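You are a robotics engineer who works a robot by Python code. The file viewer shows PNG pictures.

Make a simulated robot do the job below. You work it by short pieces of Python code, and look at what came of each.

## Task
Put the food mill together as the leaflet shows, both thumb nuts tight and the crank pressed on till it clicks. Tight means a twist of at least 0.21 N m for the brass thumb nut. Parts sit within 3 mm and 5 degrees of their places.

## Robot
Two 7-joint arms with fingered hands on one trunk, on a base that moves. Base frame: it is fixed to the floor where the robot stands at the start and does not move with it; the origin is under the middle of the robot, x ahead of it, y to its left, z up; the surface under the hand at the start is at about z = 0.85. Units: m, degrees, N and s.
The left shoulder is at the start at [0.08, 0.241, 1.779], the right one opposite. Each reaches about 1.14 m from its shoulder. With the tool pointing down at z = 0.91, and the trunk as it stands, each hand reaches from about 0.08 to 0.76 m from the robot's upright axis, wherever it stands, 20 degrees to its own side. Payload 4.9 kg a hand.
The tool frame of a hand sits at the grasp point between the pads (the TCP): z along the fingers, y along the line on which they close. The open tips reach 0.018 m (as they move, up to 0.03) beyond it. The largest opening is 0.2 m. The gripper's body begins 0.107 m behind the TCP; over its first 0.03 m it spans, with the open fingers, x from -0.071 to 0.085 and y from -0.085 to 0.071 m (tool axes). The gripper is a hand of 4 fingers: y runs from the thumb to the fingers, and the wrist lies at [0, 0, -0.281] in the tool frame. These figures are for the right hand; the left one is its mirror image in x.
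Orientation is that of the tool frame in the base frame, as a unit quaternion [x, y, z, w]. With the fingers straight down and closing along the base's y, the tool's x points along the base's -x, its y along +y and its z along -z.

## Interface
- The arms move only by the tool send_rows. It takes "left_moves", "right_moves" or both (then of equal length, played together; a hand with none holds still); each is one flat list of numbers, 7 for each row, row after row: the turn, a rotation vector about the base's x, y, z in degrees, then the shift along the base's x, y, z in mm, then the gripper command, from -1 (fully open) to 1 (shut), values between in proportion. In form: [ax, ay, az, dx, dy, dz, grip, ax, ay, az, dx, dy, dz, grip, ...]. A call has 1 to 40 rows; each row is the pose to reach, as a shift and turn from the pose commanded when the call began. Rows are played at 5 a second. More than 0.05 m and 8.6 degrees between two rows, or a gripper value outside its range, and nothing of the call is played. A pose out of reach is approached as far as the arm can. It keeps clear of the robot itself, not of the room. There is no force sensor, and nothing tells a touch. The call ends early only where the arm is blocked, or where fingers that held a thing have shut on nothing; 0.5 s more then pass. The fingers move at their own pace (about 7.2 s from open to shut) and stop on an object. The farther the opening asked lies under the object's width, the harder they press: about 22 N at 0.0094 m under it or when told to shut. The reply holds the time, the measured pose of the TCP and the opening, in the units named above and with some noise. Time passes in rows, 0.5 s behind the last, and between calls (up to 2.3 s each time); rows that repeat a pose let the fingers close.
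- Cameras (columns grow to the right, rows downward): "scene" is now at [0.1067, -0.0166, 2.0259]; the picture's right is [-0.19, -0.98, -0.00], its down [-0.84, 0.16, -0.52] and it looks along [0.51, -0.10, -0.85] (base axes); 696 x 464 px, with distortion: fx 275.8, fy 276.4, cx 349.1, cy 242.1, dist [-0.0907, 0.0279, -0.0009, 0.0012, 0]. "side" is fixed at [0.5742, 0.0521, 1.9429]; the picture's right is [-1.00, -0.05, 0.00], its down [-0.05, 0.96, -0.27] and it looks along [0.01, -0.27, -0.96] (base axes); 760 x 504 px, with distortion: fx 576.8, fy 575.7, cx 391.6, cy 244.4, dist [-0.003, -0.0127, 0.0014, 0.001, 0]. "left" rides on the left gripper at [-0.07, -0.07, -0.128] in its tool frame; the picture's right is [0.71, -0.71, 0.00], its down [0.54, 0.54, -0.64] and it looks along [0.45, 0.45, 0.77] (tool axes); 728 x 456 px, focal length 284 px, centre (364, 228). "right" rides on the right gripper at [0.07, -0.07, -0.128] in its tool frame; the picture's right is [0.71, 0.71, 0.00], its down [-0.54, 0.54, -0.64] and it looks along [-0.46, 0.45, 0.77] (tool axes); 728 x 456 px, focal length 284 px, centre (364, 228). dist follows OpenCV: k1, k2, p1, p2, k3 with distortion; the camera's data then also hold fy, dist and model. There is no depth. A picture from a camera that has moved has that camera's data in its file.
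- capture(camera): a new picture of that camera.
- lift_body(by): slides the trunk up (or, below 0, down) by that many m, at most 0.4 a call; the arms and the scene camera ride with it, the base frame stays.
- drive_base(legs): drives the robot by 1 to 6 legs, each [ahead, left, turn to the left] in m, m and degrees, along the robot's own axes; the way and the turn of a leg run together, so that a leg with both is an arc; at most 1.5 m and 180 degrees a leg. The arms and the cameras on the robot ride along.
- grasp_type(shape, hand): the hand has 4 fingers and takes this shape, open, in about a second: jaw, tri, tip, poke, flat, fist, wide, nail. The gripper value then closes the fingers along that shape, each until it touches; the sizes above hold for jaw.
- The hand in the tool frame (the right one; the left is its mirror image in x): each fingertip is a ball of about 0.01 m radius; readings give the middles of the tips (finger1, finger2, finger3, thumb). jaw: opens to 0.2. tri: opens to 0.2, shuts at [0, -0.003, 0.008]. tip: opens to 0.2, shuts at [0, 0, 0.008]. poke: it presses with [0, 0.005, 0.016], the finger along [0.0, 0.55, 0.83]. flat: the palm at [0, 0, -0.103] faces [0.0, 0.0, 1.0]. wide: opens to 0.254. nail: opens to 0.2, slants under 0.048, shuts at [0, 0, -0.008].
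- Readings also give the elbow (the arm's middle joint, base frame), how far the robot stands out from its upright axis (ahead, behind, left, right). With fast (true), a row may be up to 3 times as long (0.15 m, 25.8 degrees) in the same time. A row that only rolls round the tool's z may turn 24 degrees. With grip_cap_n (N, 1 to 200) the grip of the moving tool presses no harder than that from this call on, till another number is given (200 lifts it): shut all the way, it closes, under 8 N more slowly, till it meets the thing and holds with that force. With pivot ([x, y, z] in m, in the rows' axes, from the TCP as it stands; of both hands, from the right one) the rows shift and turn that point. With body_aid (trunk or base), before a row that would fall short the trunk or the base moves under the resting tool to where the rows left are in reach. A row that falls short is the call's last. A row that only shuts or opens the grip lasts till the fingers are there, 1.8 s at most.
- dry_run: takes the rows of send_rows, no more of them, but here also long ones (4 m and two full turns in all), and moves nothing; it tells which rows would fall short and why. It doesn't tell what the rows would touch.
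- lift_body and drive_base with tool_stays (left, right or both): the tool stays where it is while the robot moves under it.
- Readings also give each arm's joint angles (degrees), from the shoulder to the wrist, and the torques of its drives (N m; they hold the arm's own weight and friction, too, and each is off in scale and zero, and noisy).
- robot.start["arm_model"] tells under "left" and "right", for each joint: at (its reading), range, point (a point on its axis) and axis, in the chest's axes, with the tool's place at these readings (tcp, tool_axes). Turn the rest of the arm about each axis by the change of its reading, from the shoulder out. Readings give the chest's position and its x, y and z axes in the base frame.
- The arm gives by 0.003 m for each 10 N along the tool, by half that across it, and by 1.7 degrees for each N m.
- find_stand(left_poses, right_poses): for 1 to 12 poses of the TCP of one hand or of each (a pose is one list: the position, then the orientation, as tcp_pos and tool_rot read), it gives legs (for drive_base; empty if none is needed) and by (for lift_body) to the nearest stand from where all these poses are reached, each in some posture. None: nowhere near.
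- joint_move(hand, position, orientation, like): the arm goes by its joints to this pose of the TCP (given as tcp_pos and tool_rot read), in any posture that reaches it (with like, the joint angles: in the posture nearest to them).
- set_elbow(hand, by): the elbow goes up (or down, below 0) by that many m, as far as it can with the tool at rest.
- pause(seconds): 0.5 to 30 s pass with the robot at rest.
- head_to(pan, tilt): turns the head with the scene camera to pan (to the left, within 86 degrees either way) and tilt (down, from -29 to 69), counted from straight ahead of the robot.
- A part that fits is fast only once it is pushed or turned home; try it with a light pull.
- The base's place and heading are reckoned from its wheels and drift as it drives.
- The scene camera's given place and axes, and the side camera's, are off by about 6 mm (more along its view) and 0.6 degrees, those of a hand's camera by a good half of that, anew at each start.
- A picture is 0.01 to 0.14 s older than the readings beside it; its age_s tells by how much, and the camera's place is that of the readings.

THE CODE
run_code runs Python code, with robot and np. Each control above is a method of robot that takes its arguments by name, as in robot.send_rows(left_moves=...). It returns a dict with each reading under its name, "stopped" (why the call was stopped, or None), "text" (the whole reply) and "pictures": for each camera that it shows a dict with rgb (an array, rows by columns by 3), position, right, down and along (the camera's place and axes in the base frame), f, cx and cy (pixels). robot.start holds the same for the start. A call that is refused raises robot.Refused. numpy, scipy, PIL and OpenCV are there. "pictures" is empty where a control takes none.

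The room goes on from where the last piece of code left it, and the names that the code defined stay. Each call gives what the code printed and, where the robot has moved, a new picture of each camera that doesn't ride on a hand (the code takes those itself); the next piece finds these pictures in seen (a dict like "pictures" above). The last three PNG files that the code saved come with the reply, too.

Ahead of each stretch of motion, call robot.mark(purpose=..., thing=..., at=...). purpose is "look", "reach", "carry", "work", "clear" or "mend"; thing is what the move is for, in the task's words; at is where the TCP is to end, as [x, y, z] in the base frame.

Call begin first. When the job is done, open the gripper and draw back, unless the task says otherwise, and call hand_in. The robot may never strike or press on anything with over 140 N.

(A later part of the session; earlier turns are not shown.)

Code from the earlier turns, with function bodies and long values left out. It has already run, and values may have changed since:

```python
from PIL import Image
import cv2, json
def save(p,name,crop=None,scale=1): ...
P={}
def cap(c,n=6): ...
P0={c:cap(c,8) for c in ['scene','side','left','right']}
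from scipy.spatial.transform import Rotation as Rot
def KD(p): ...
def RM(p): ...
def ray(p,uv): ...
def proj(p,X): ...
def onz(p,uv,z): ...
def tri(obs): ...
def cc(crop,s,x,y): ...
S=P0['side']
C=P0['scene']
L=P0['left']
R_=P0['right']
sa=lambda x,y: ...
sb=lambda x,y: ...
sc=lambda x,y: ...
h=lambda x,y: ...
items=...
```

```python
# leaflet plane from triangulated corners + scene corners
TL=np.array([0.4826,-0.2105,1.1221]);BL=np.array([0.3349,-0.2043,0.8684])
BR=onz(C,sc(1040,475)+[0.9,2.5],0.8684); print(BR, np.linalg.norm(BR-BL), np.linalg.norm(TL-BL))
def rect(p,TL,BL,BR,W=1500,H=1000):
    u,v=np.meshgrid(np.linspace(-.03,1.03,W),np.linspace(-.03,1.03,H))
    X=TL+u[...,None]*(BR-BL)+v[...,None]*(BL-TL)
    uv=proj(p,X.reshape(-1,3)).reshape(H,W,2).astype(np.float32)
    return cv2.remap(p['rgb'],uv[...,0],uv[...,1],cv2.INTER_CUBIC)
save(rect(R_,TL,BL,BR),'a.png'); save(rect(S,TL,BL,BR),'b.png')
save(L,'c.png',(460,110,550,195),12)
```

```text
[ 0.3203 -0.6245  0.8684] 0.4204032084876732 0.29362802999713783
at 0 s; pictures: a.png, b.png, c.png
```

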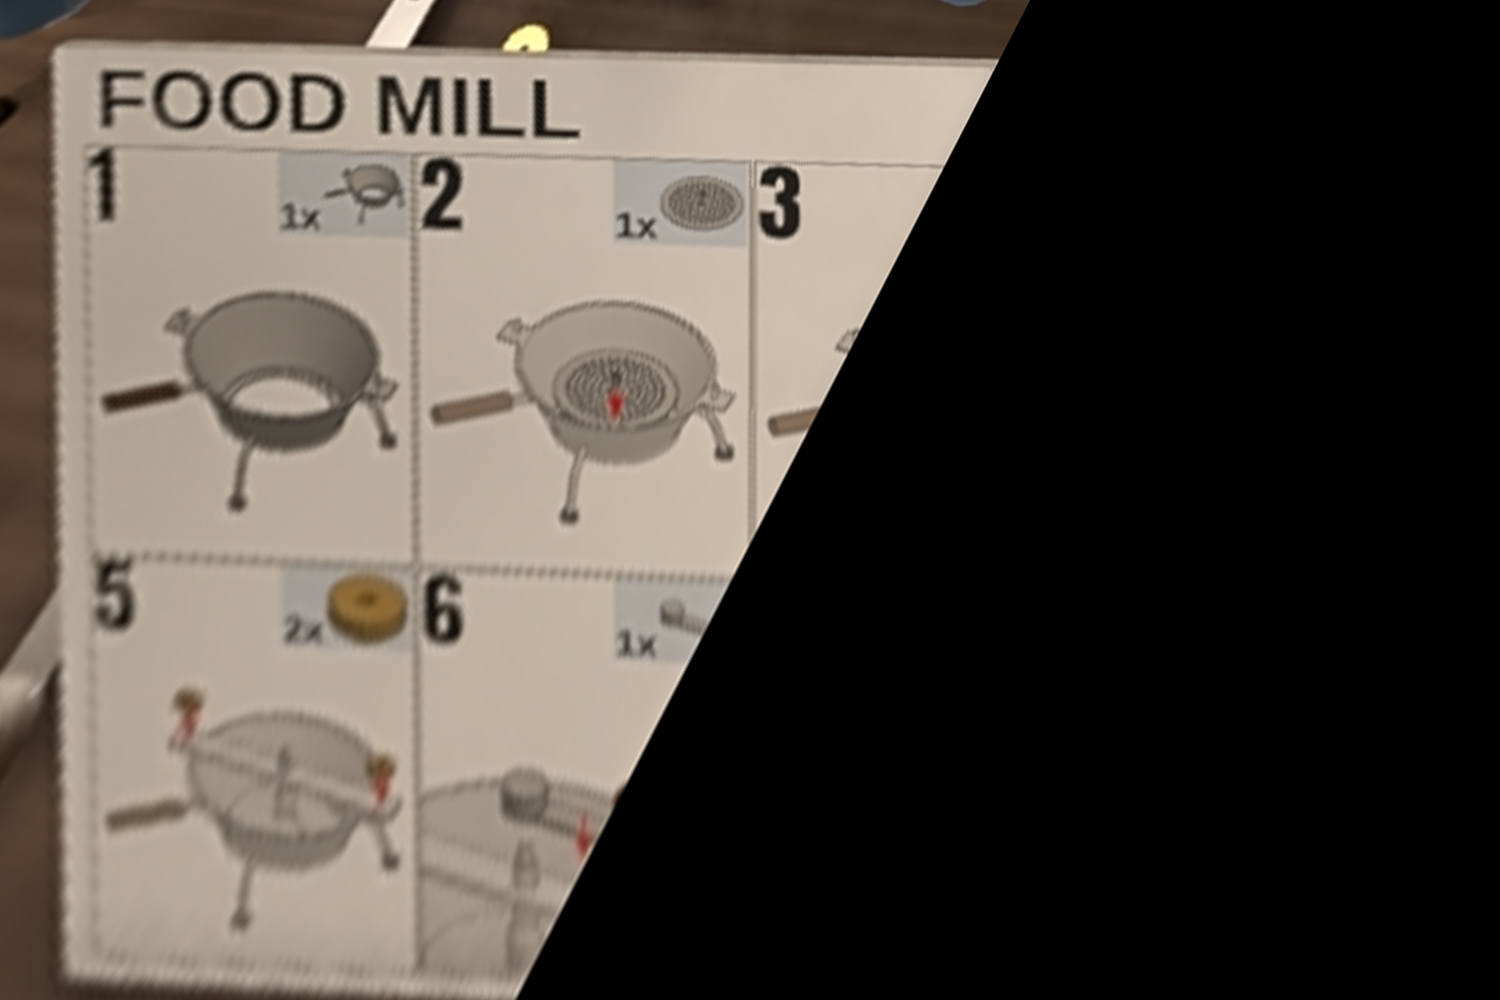

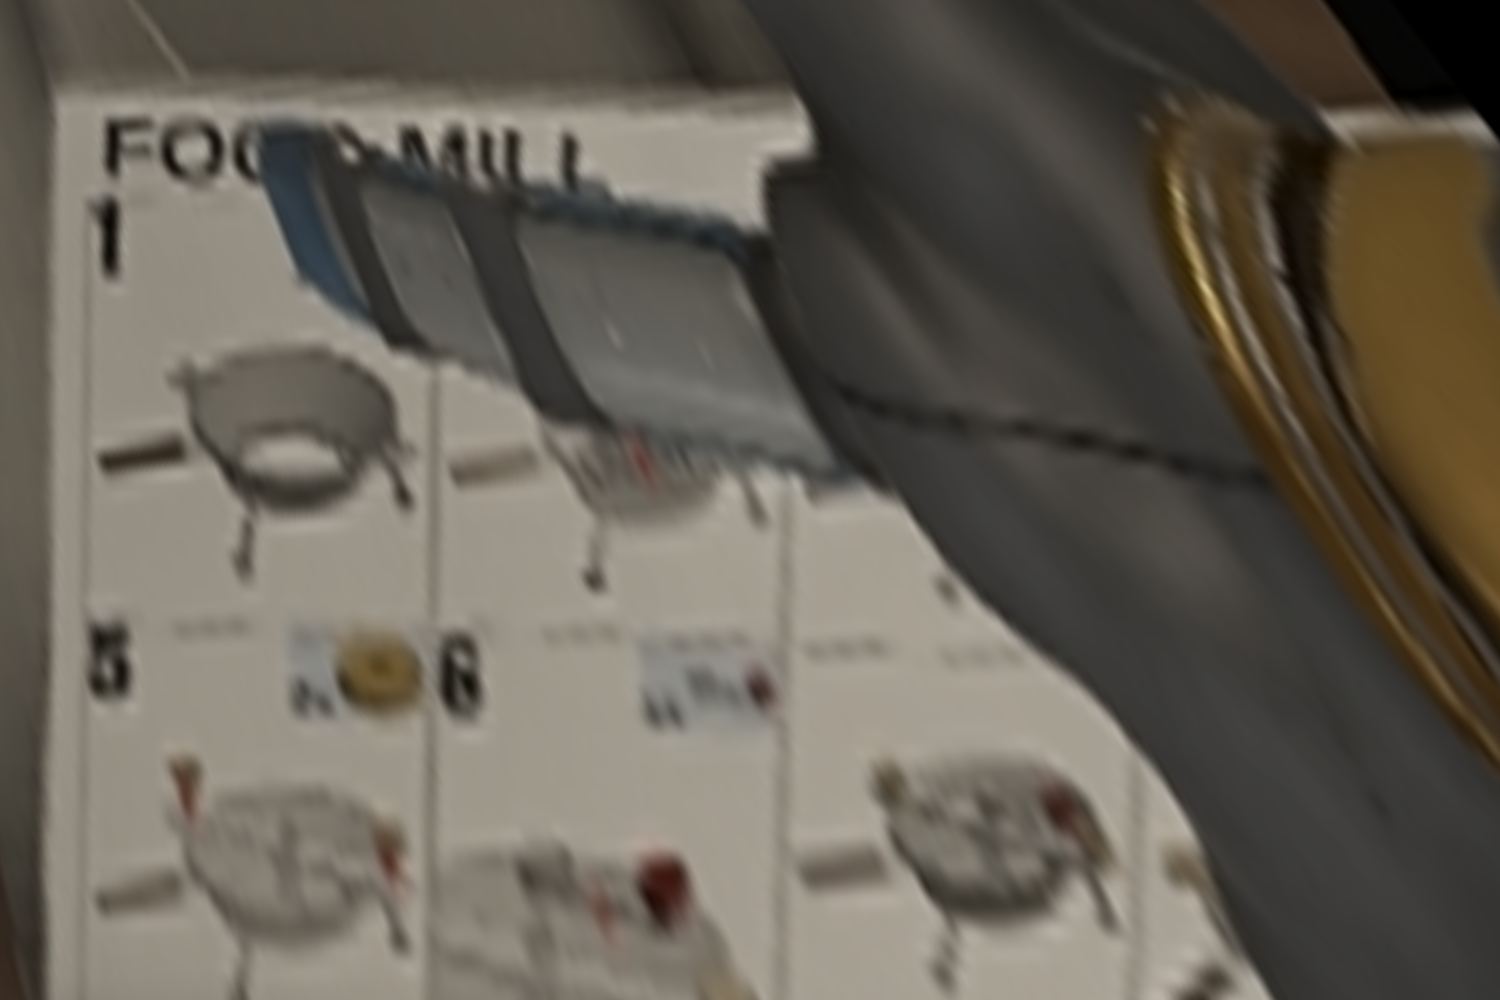

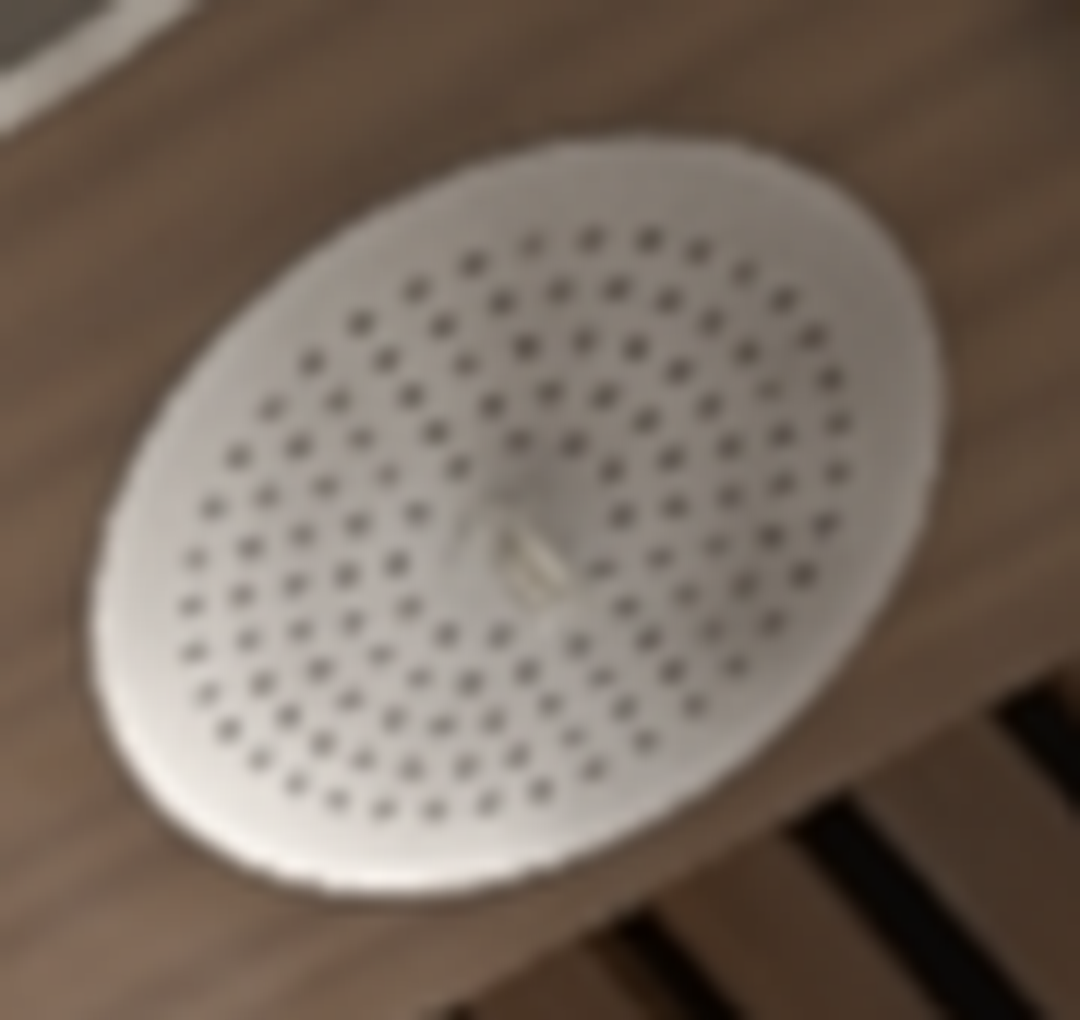

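```python
print('wall/floor',onz(C,(170,314),0),onz(C,(228,305),0), onz(L,h(345,318),0),onz(L,h(492,146),0))
print('table far edge',onz(S,sa(150,0)+[-5,-1.5],0.855),onz(S,sa(5,760)+[-5,-1.5],0.855),onz(L,h(432,71),0.855))
print('cam cube', proj(S,L['position']), onz(S,(217-5,400-1.5),1.37), onz(S,(202-5,402-1.5),1.37))
R0=Rot.from_quat([0,1,0,0])
def RY(yaw): return Rot.from_euler('z',yaw,degrees=True)*R0
cmd={h_:dict(p=np.array(robot.start[h_+'_tcp_pos']),R=R0,g=-1.0) for h_ in('left','right')}
last=robot.start; LOG=[]
def G(w): return float(np.clip(1-w/0.1,-1,1))
def yawof(R):
    return (R*R0.inv()).as_euler('zyx',degrees=True)
def rows_of(hand,poses):
    c=cmd[hand]; out=[]; prev=np.zeros(3)
    for p,R,g in poses:
        rv=(R*c['R'].inv()).as_rotvec(degrees=True); a=np.linalg.norm(rv)
        if a>1e-6:
            alt=rv*(a-360)/a
            if np.linalg.norm(alt-prev)<np.linalg.norm(rv-prev): rv=alt
        prev=rv
        out+= [float(x) for x in list(rv)+list((np.array(p)-c['p'])*1000)+[g]]
    return out
def show(r,hands=('left','right')):
    print('t',r['clock'],'stopped',r['stopped'])
    for hd in hands:
        print(hd,'pos',r[hd+'_tcp_pos'],'cmd',cmd[hd]['p'],'ypr',yawof(Rot.from_quat(r[hd+'_tool_rot'])).round(2),'w',r[hd+'_width'])
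        print('   q',r[hd+'_joint angles'],'tq',r[hd+'_joint torques'],'elbow',r[hd+'_elbow'])
        print('   tips',r[hd+'_fingertips'])
def play(left=None,right=None,dry=False,quiet=False,**kw):
    global last
    d={k:list(v) for k,v in(('left',left),('right',right)) if v}
    n=max(len(v) for v in d.values())
    for v in d.values(): v+= [v[-1]]*(n-len(v))
    args={k+'_moves':rows_of(k,v) for k,v in d.items()}
    if dry:
        print(n,'rows:',robot.dry_run(**args)['text']); return
    r=robot.send_rows(**args,**kw); last=r; LOG.append(r)
    for k,v in d.items(): cmd[k]=dict(p=np.array(v[-1][0],float),R=v[-1][1],g=v[-1][2])
    if r['stopped']: print('!!!',r['text'])
    if not quiet: show(r,d.keys())
    return r
from scipy.ndimage import gaussian_filter1d
def path(hand,pts,dyaw=0,R=None,g=None,v=0.03,n=None,round_=0.02,ys=(0,1),start=None,wmax=7.5):
    """flowing path through pts; turn spread over the fraction ys of it"""
    c=start or cmd[hand]; P=np.array([c['p']]+[np.array(q,float) for q in pts])
    s=np.r_[0,np.cumsum(np.linalg.norm(np.diff(P,axis=0),axis=1)+1e-9)]; Ltot=s[-1]
    ss=np.linspace(0,Ltot,401); Q=np.array([np.interp(ss,s,P[:,i]) for i in range(3)]).T
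    if len(pts)>1 and round_>0:
        E=np.vstack([2*Q[0]-Q[:0:-1],Q,2*Q[-1]-Q[-2::-1]])
        Q=gaussian_filter1d(E,min(round_/Ltot*400,90),axis=0)[400:801]
    rv=np.array([0,0,dyaw],float) if R is None else (R*c['R'].inv()).as_rotvec(degrees=True)
    n=n or 2
    while True:
        t=np.arange(n+1)/n; u=0.5*t+0.5*(3*t**2-2*t**3)
        X=np.array([np.interp(u,np.linspace(0,1,401),Q[:,i]) for i in range(3)]).T
        f=np.clip((u-ys[0])/(ys[1]-ys[0]),0,1)
        if np.linalg.norm(np.diff(X,axis=0),axis=1).max()<=v and np.diff(f).max()*np.linalg.norm(rv)<=wmax: break
        n+=1
    gg=c['g'] if g is None else g
    return [(X[i],Rot.from_rotvec(rv*f[i],degrees=True)*c['R'],gg) for i in range(1,n+1)]
def endof(ps): return dict(p=np.array(ps[-1][0]),R=ps[-1][1],g=ps[-1][2])
pr=path('right',[(0.47,-0.385,1.19)],dyaw=-115)
play(right=pr,dry=True)
play(left=path('left',[(0.42,0.06,1.10),(0.383,0.047,0.97),(0.383,0.047,0.88)],dyaw=-90),dry=True)
```

```text
wall/floor [0.9462 1.2288 0.    ] [0.9399 0.7737 0.    ] [0.96   1.2423 0.    ] [0.8975 0.6154 0.    ]
table far edge [ 0.7986 -0.4538  0.855 ] [ 0.8242 -0.1348  0.855 ] [0.8514 0.2542 0.855 ]
cam cube [227.4002 410.8301] [0.747  0.0516 1.37  ] [0.7612 0.0541 1.37  ]
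20 rows: every row is in reach
right fingertips at the last pose, as now bent (base frame): [[0.516, -0.285, 1.183], [0.568, -0.43, 1.183], [0.423, -0.482, 1.183], [0.37, -0.337, 1.183]]
22 rows: every row is in reach
left fingertips at the last pose, as now bent (base frame): [[0.382, -0.062, 0.872], [0.492, 0.048, 0.872], [0.382, 0.158, 0.872], [0.272, 0.048, 0.872]]
at 0 s; pictures: scene, side
```

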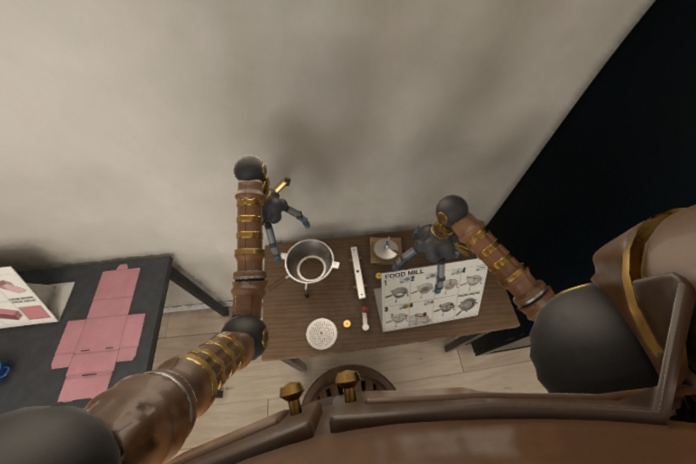

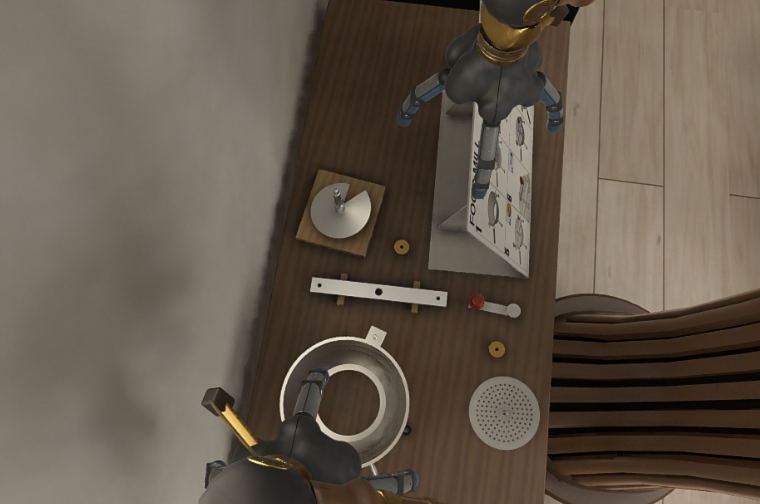

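```python
robot.mark(purpose='look',thing='leaflet',at=[0.47,-0.385,1.19])
r=play(right=pr)
V={'S0':S,'C0':C,'L0':L,'R0':R_}
V['R1']=cap('right',8)
print({k:v for k,v in V['R1'].items() if k!='rgb'})
save(V['R1'],'a.png',None,2); save(rect(V['R1'],TL,BL,BR),'b.png')
```

```text
t 5.0 stopped None
right pos [0.4682, -0.3856, 1.1906] cmd [ 0.47  -0.385  1.19 ] ypr [-115.16    0.16    0.04] w 0.2
   q [-58.1, -9.8, 71.8, 118.5, 10.2, -115.1, 16.0] tq [0.48, 0.04, 2.66, 12.74, 0.11, -0.01, -0.12] elbow [0.0791, -0.3165, 1.3347]
   tips [[0.1087, 0.0002, 0.0084], [0.0003, 0.1084, 0.0087], [-0.1094, -0.0003, 0.0082], [0.0001, -0.11, 0.0077]]
{'position': array([ 0.4348, -0.293 ,  1.3197]), 'right': array([ 0.9406,  0.3396, -0.0053]), 'down': array([ 0.2638, -0.7205,  0.6412]), 'along': array([ 0.2139, -0.6045, -0.7673]), 'f': 284.4, 'cx': 364.0, 'cy': 228.0, 'age_s': 0.039}
at 5 s; pictures: scene, side, a.png, b.png
```

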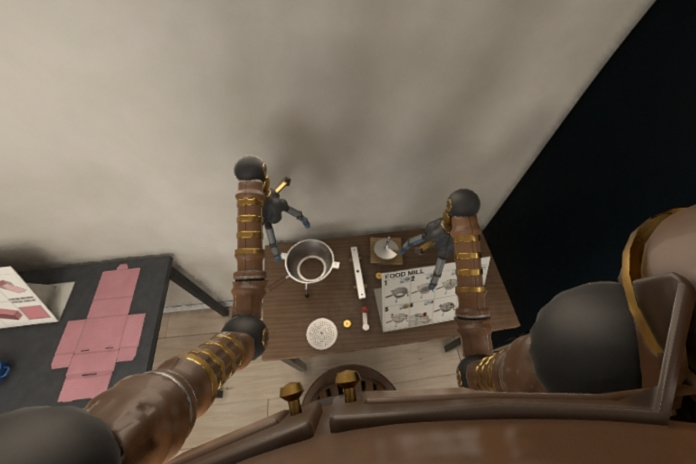

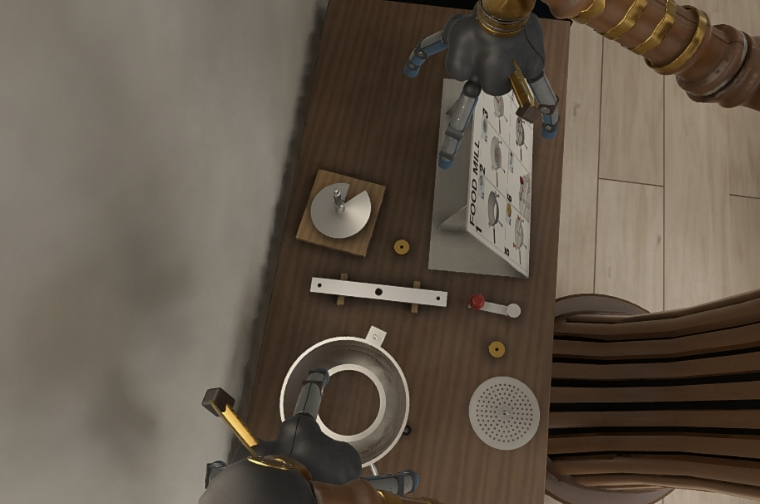

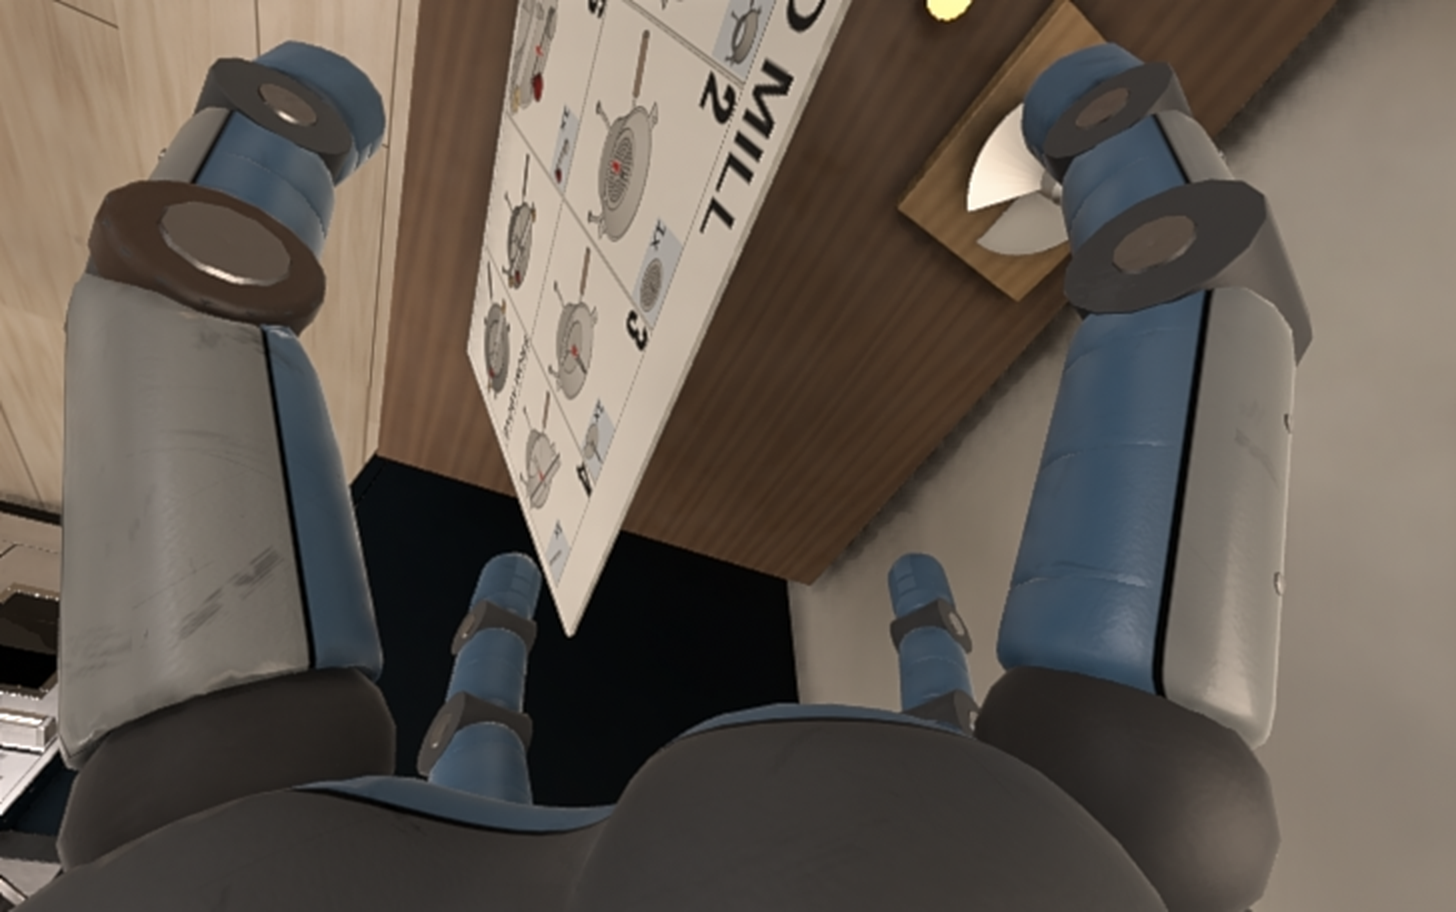

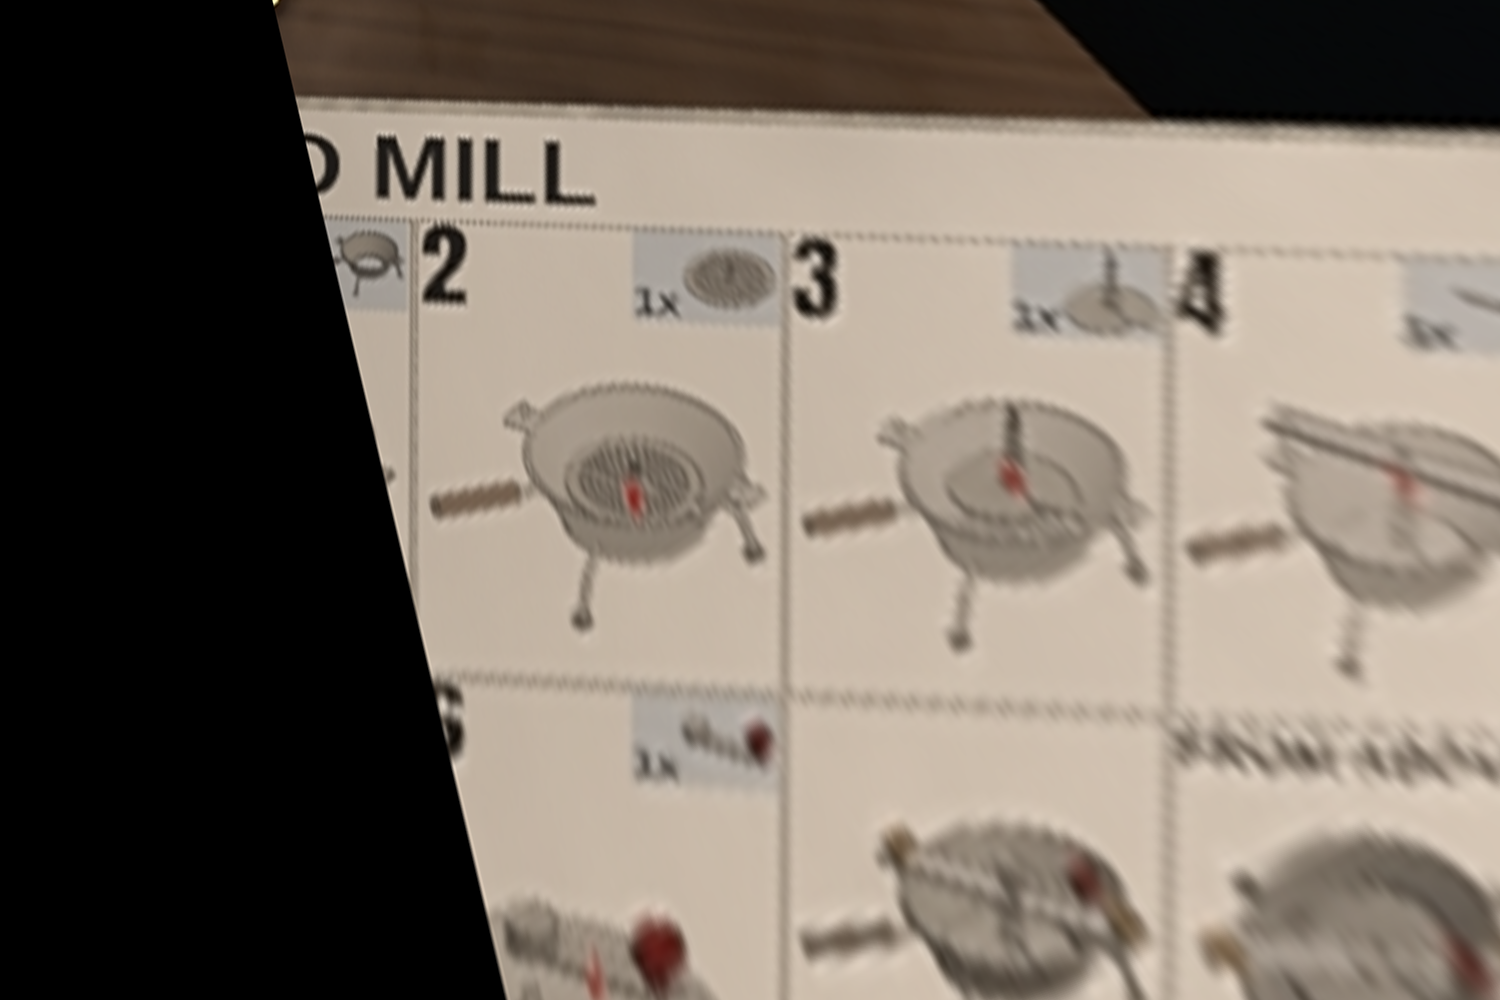

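```python
src=np.array([(647,340),(562,200),(510,117),(595,484),(533,354),(485,243),(743,82)])/2-0.5
dst=np.array([(2,0),(2,1),(2,2),(3,0),(3,1),(3,2),(1,0)])*[480,600]+[-460,20]
H,_=cv2.findHomography(src,dst.astype(float))
im=cv2.warpPerspective(V['R1']['rgb'],H,(1500,1240),flags=cv2.INTER_LANCZOS4)
save(im,'a.png')
src=np.array([(631,153),(807,343),(880,178),(923,473),(965,275),(929,60),(999,178)])/2-0.5
dst=np.array([(2,0),(1,0),(1,1),(0,0),(0,1),(1,2),(0,2)])*[720,900]+[20,-800]
H,_=cv2.findHomography(src,dst.astype(float))
save(cv2.warpPerspective(V['R0']['rgb'],H,(1500,1040),flags=cv2.INTER_LANCZOS4),'b.png')
```

```text
at 5 s; pictures: a.png, b.png
```

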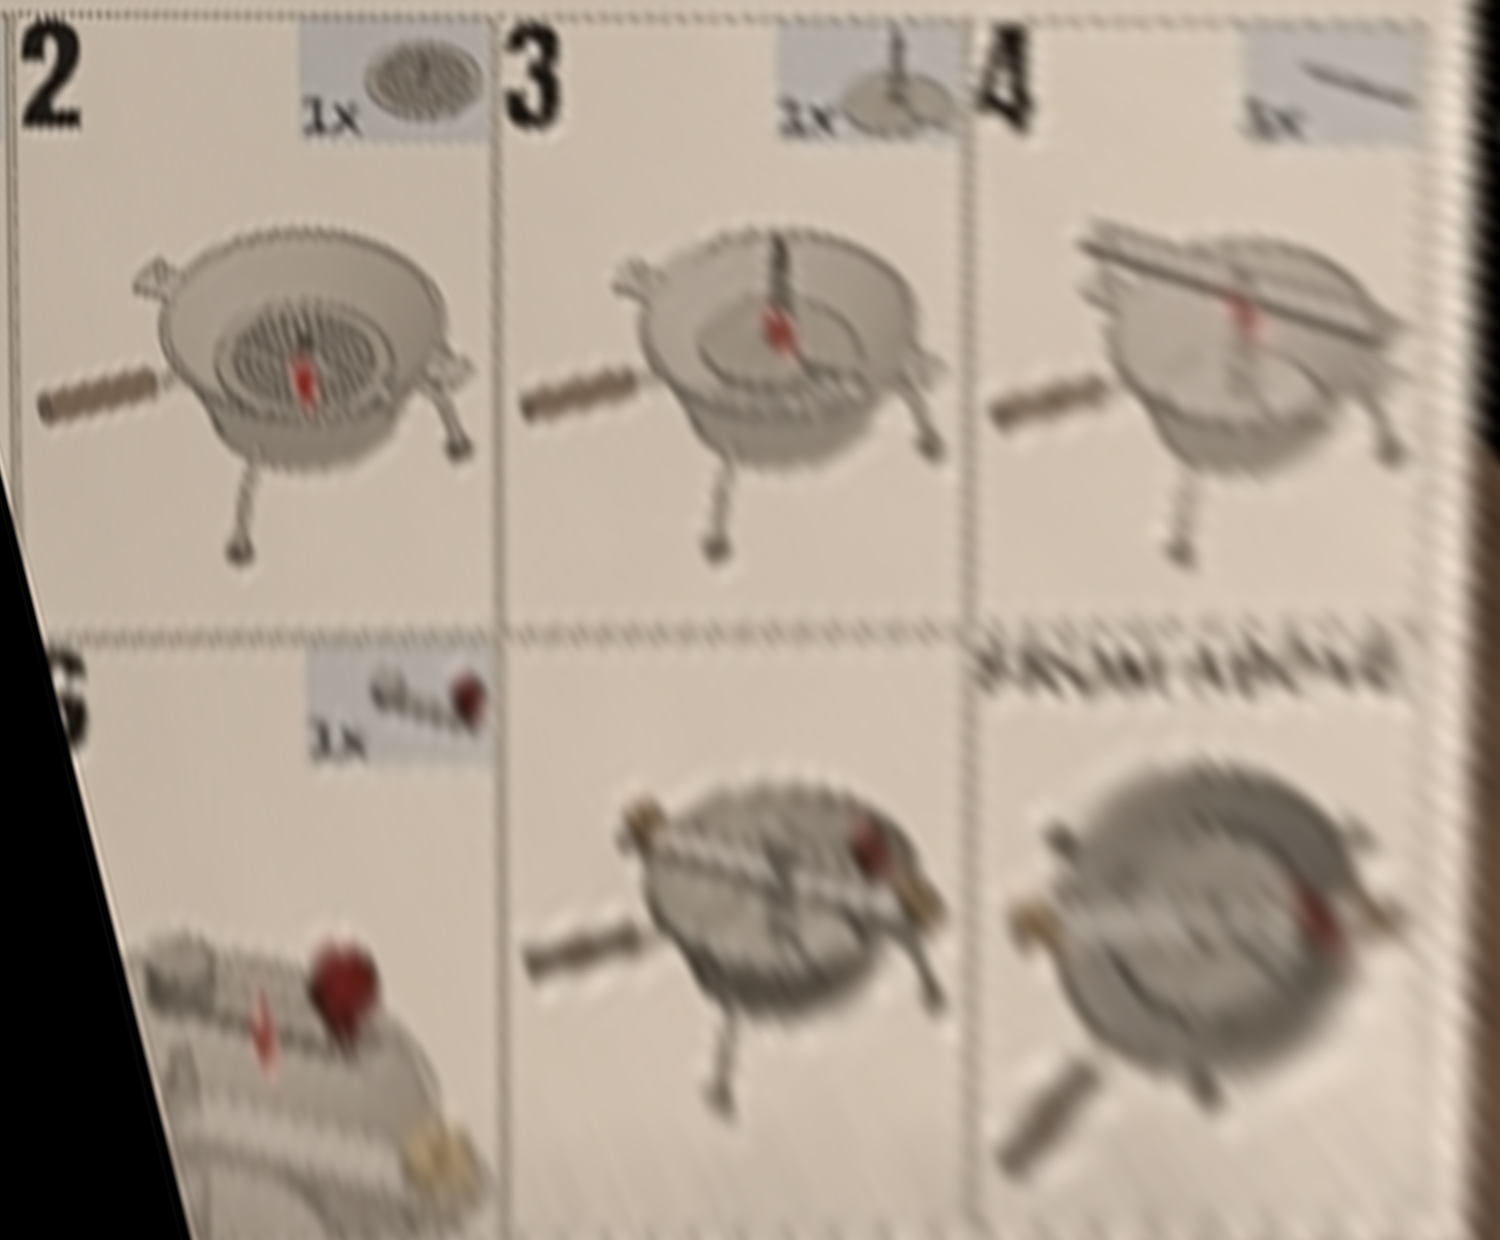

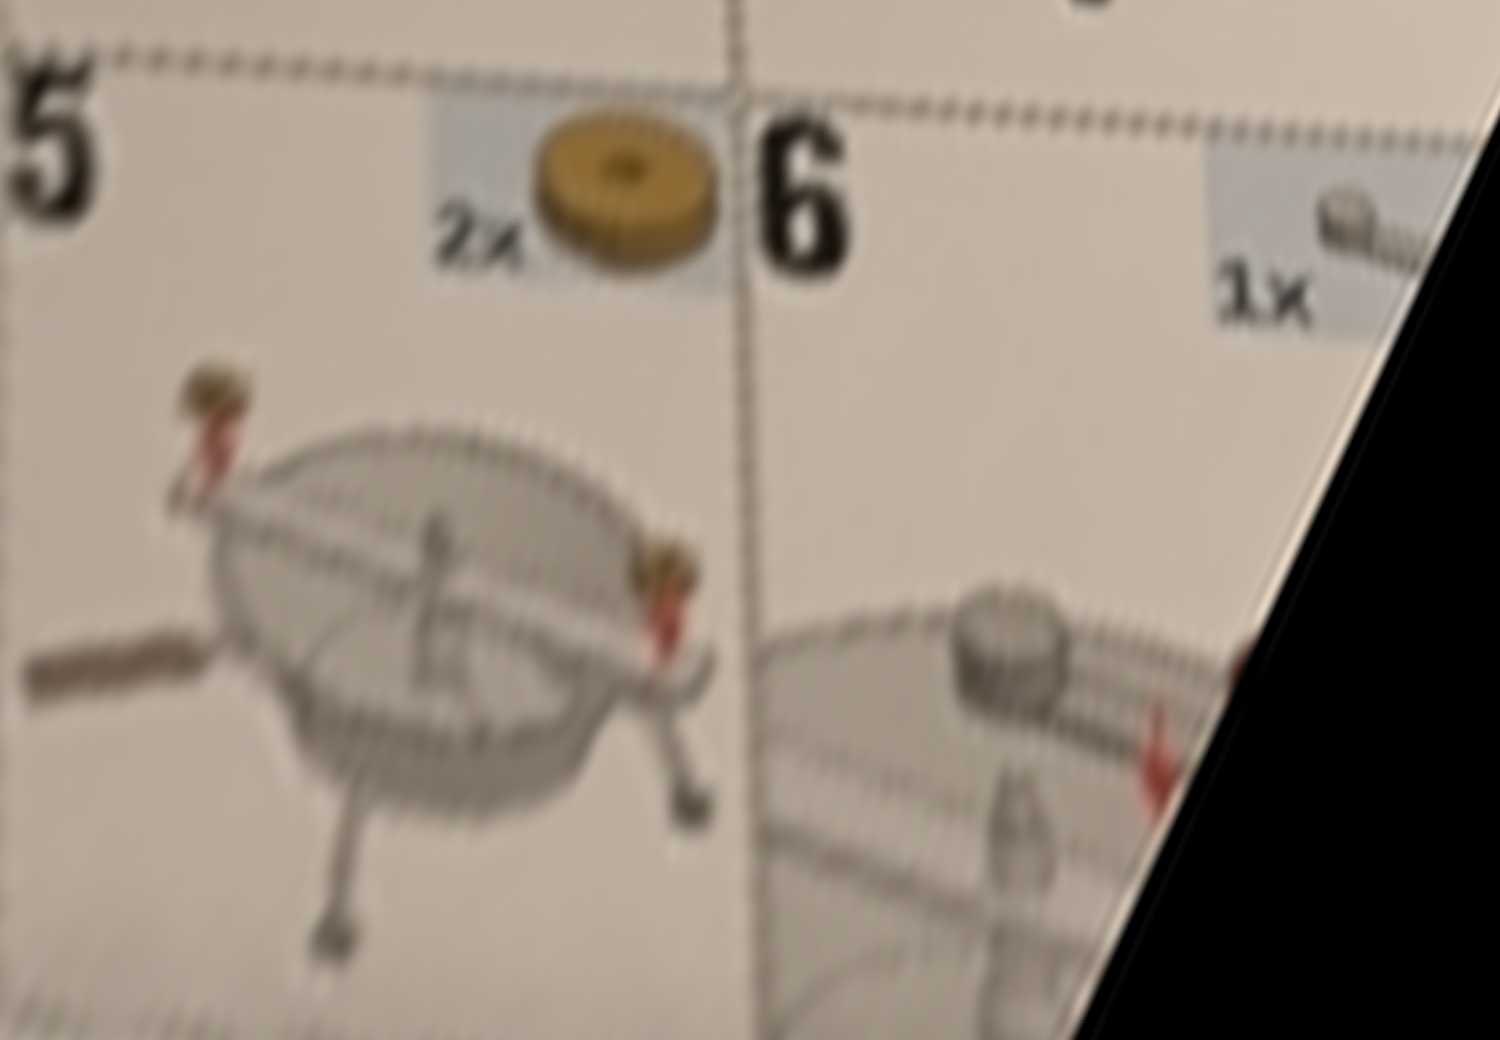

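```python
robot.mark(purpose='reach',thing='sieve disc',at=[0.383,0.047,0.88])
r=play(left=path('left',[(0.43,0.06,1.10)],dyaw=-90,g=G(0.11)))
V['L1']=cap('left',8); V['S1']=cap('side',8); V['C1']=cap('scene',8)
for i in range(3): print(robot.capture(camera='left')['pictures']['left']['position'])
print(robot.capture(camera='left').keys())
save(V['L1'],'a.png',None,2); save(V['S1'],'b.png',(260,300,560,504),5)
```

```text
t 9.0 stopped None
left pos [0.4293, 0.0599, 1.1004] cmd [0.43 0.06 1.1 ] ypr [-90.     0.16   0.16] w 0.1092
   q [-16.3, -8.0, -9.9, 110.7, -1.5, -102.8, 25.8] tq [-0.11, 11.26, 3.19, 12.05, 0.26, -0.04, -0.39] elbow [0.0559, 0.2386, 1.3312]
   tips [[-0.0642, -0.0002, 0.0072], [0.0001, 0.0635, 0.0073], [0.0637, 0.0, 0.0086], [0.0004, -0.0649, 0.0078]]
[ 0.3607 -0.0118  1.2276]
[ 0.3607 -0.0118  1.2276]
[ 0.3607 -0.0118  1.2276]
dict_keys(['stopped', 'text', 'taken', 'pictures'])
at 9 s; pictures: scene, side, a.png, b.png
```

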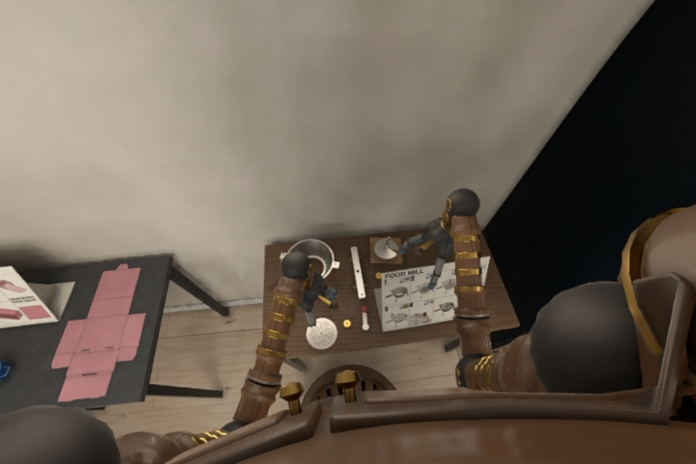

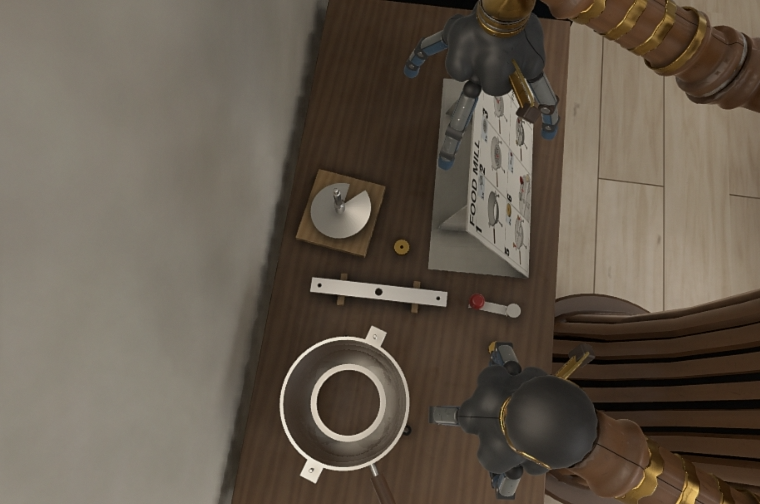

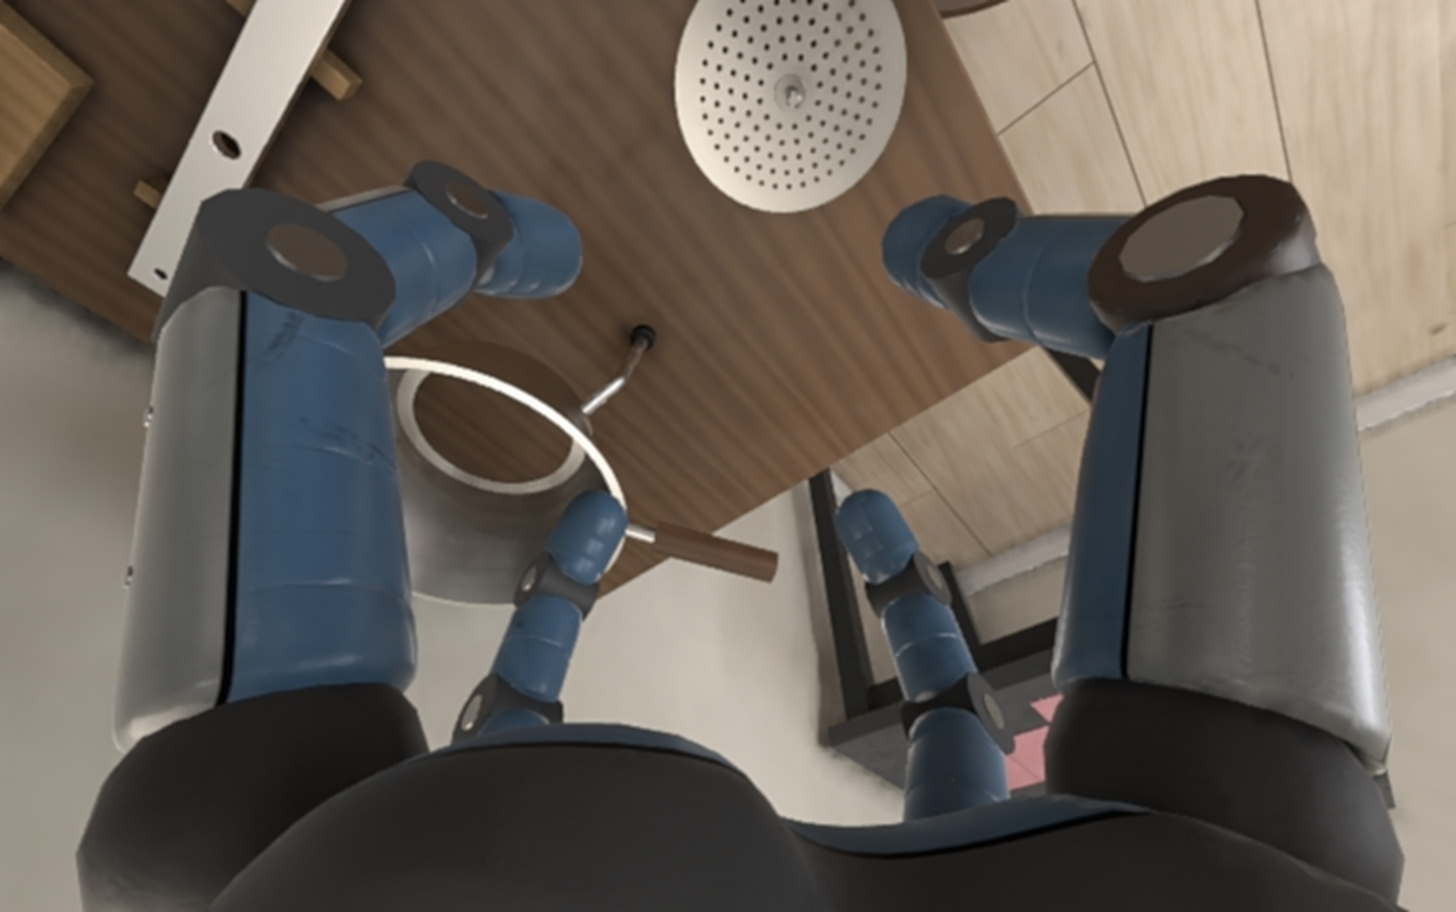

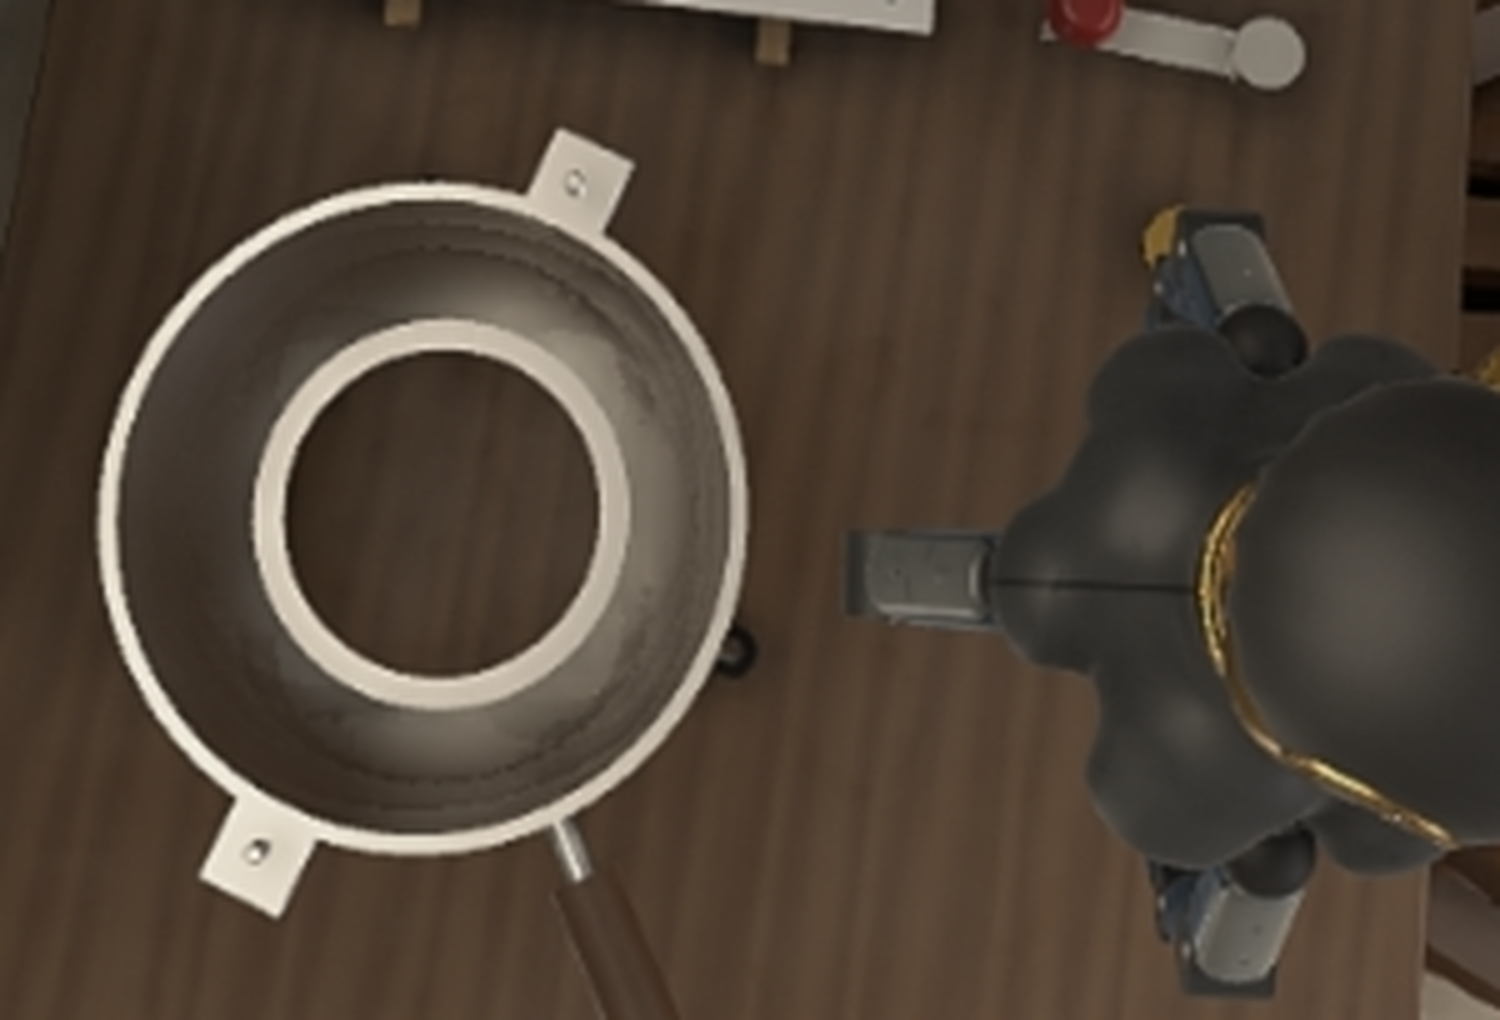

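```python
META={}
META['L0']=dict(hand='left',cp=np.array(robot.start['left_tcp_pos']),cR=R0,r=robot.start)
META['R0']=dict(hand='right',cp=np.array(robot.start['right_tcp_pos']),cR=R0,r=robot.start)
META['R1']=dict(hand='right',cp=cmd['right']['p'].copy(),cR=cmd['right']['R'],r=LOG[0])
META['L1']=dict(hand='left',cp=cmd['left']['p'].copy(),cR=cmd['left']['R'],r=LOG[1])
def shot(name,n=8):
    hd={'L':'left','R':'right','S':'side','C':'scene'}[name[0]]
    V[name]=cap(hd,n)
    if hd in cmd: META[name]=dict(hand=hd,cp=cmd[hd]['p'].copy(),cR=cmd[hd]['R'],r=last)
    return V[name]
print(LOG[1]['right_tcp_pos'],yawof(Rot.from_quat(LOG[1]['right_tool_rot'])))
print(tri([(V['L1'],h(790,92)),(V['L0'],cc((460,110),12,508,542))]))
r=play(left=path('left',[(0.387,0.047,1.0),(0.383,0.046,0.945)],dyaw=-45,g=G(0.045)))
shot('L2');shot('S2')
save(V['L2'],'a.png',None,2)
```

```text
[0.4682, -0.3852, 1.1906] [-115.0667    0.2196    0.1318]
(array([0.3708, 0.0476, 0.8449]), [array([-0.1, -0. ]), array([-0.,  0.])])
t 11.2 stopped None
left pos [0.3825, 0.0477, 0.9455] cmd [0.383 0.046 0.945] ypr [-134.82    0.09    0.21] w 0.0449
   q [-22.4, -11.1, -8.0, 92.0, -1.7, -81.2, -14.2] tq [-1.02, 8.13, 2.56, 10.21, 0.26, -0.05, -0.4] elbow [0.0361, 0.2539, 1.3325]
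   tips [[-0.0324, 0.0001, 0.0071], [0.0002, 0.0319, 0.008], [0.0324, -0.0008, 0.0074], [-0.0003, -0.0321, 0.008]]
at 11 s; pictures: scene, side, a.png
```

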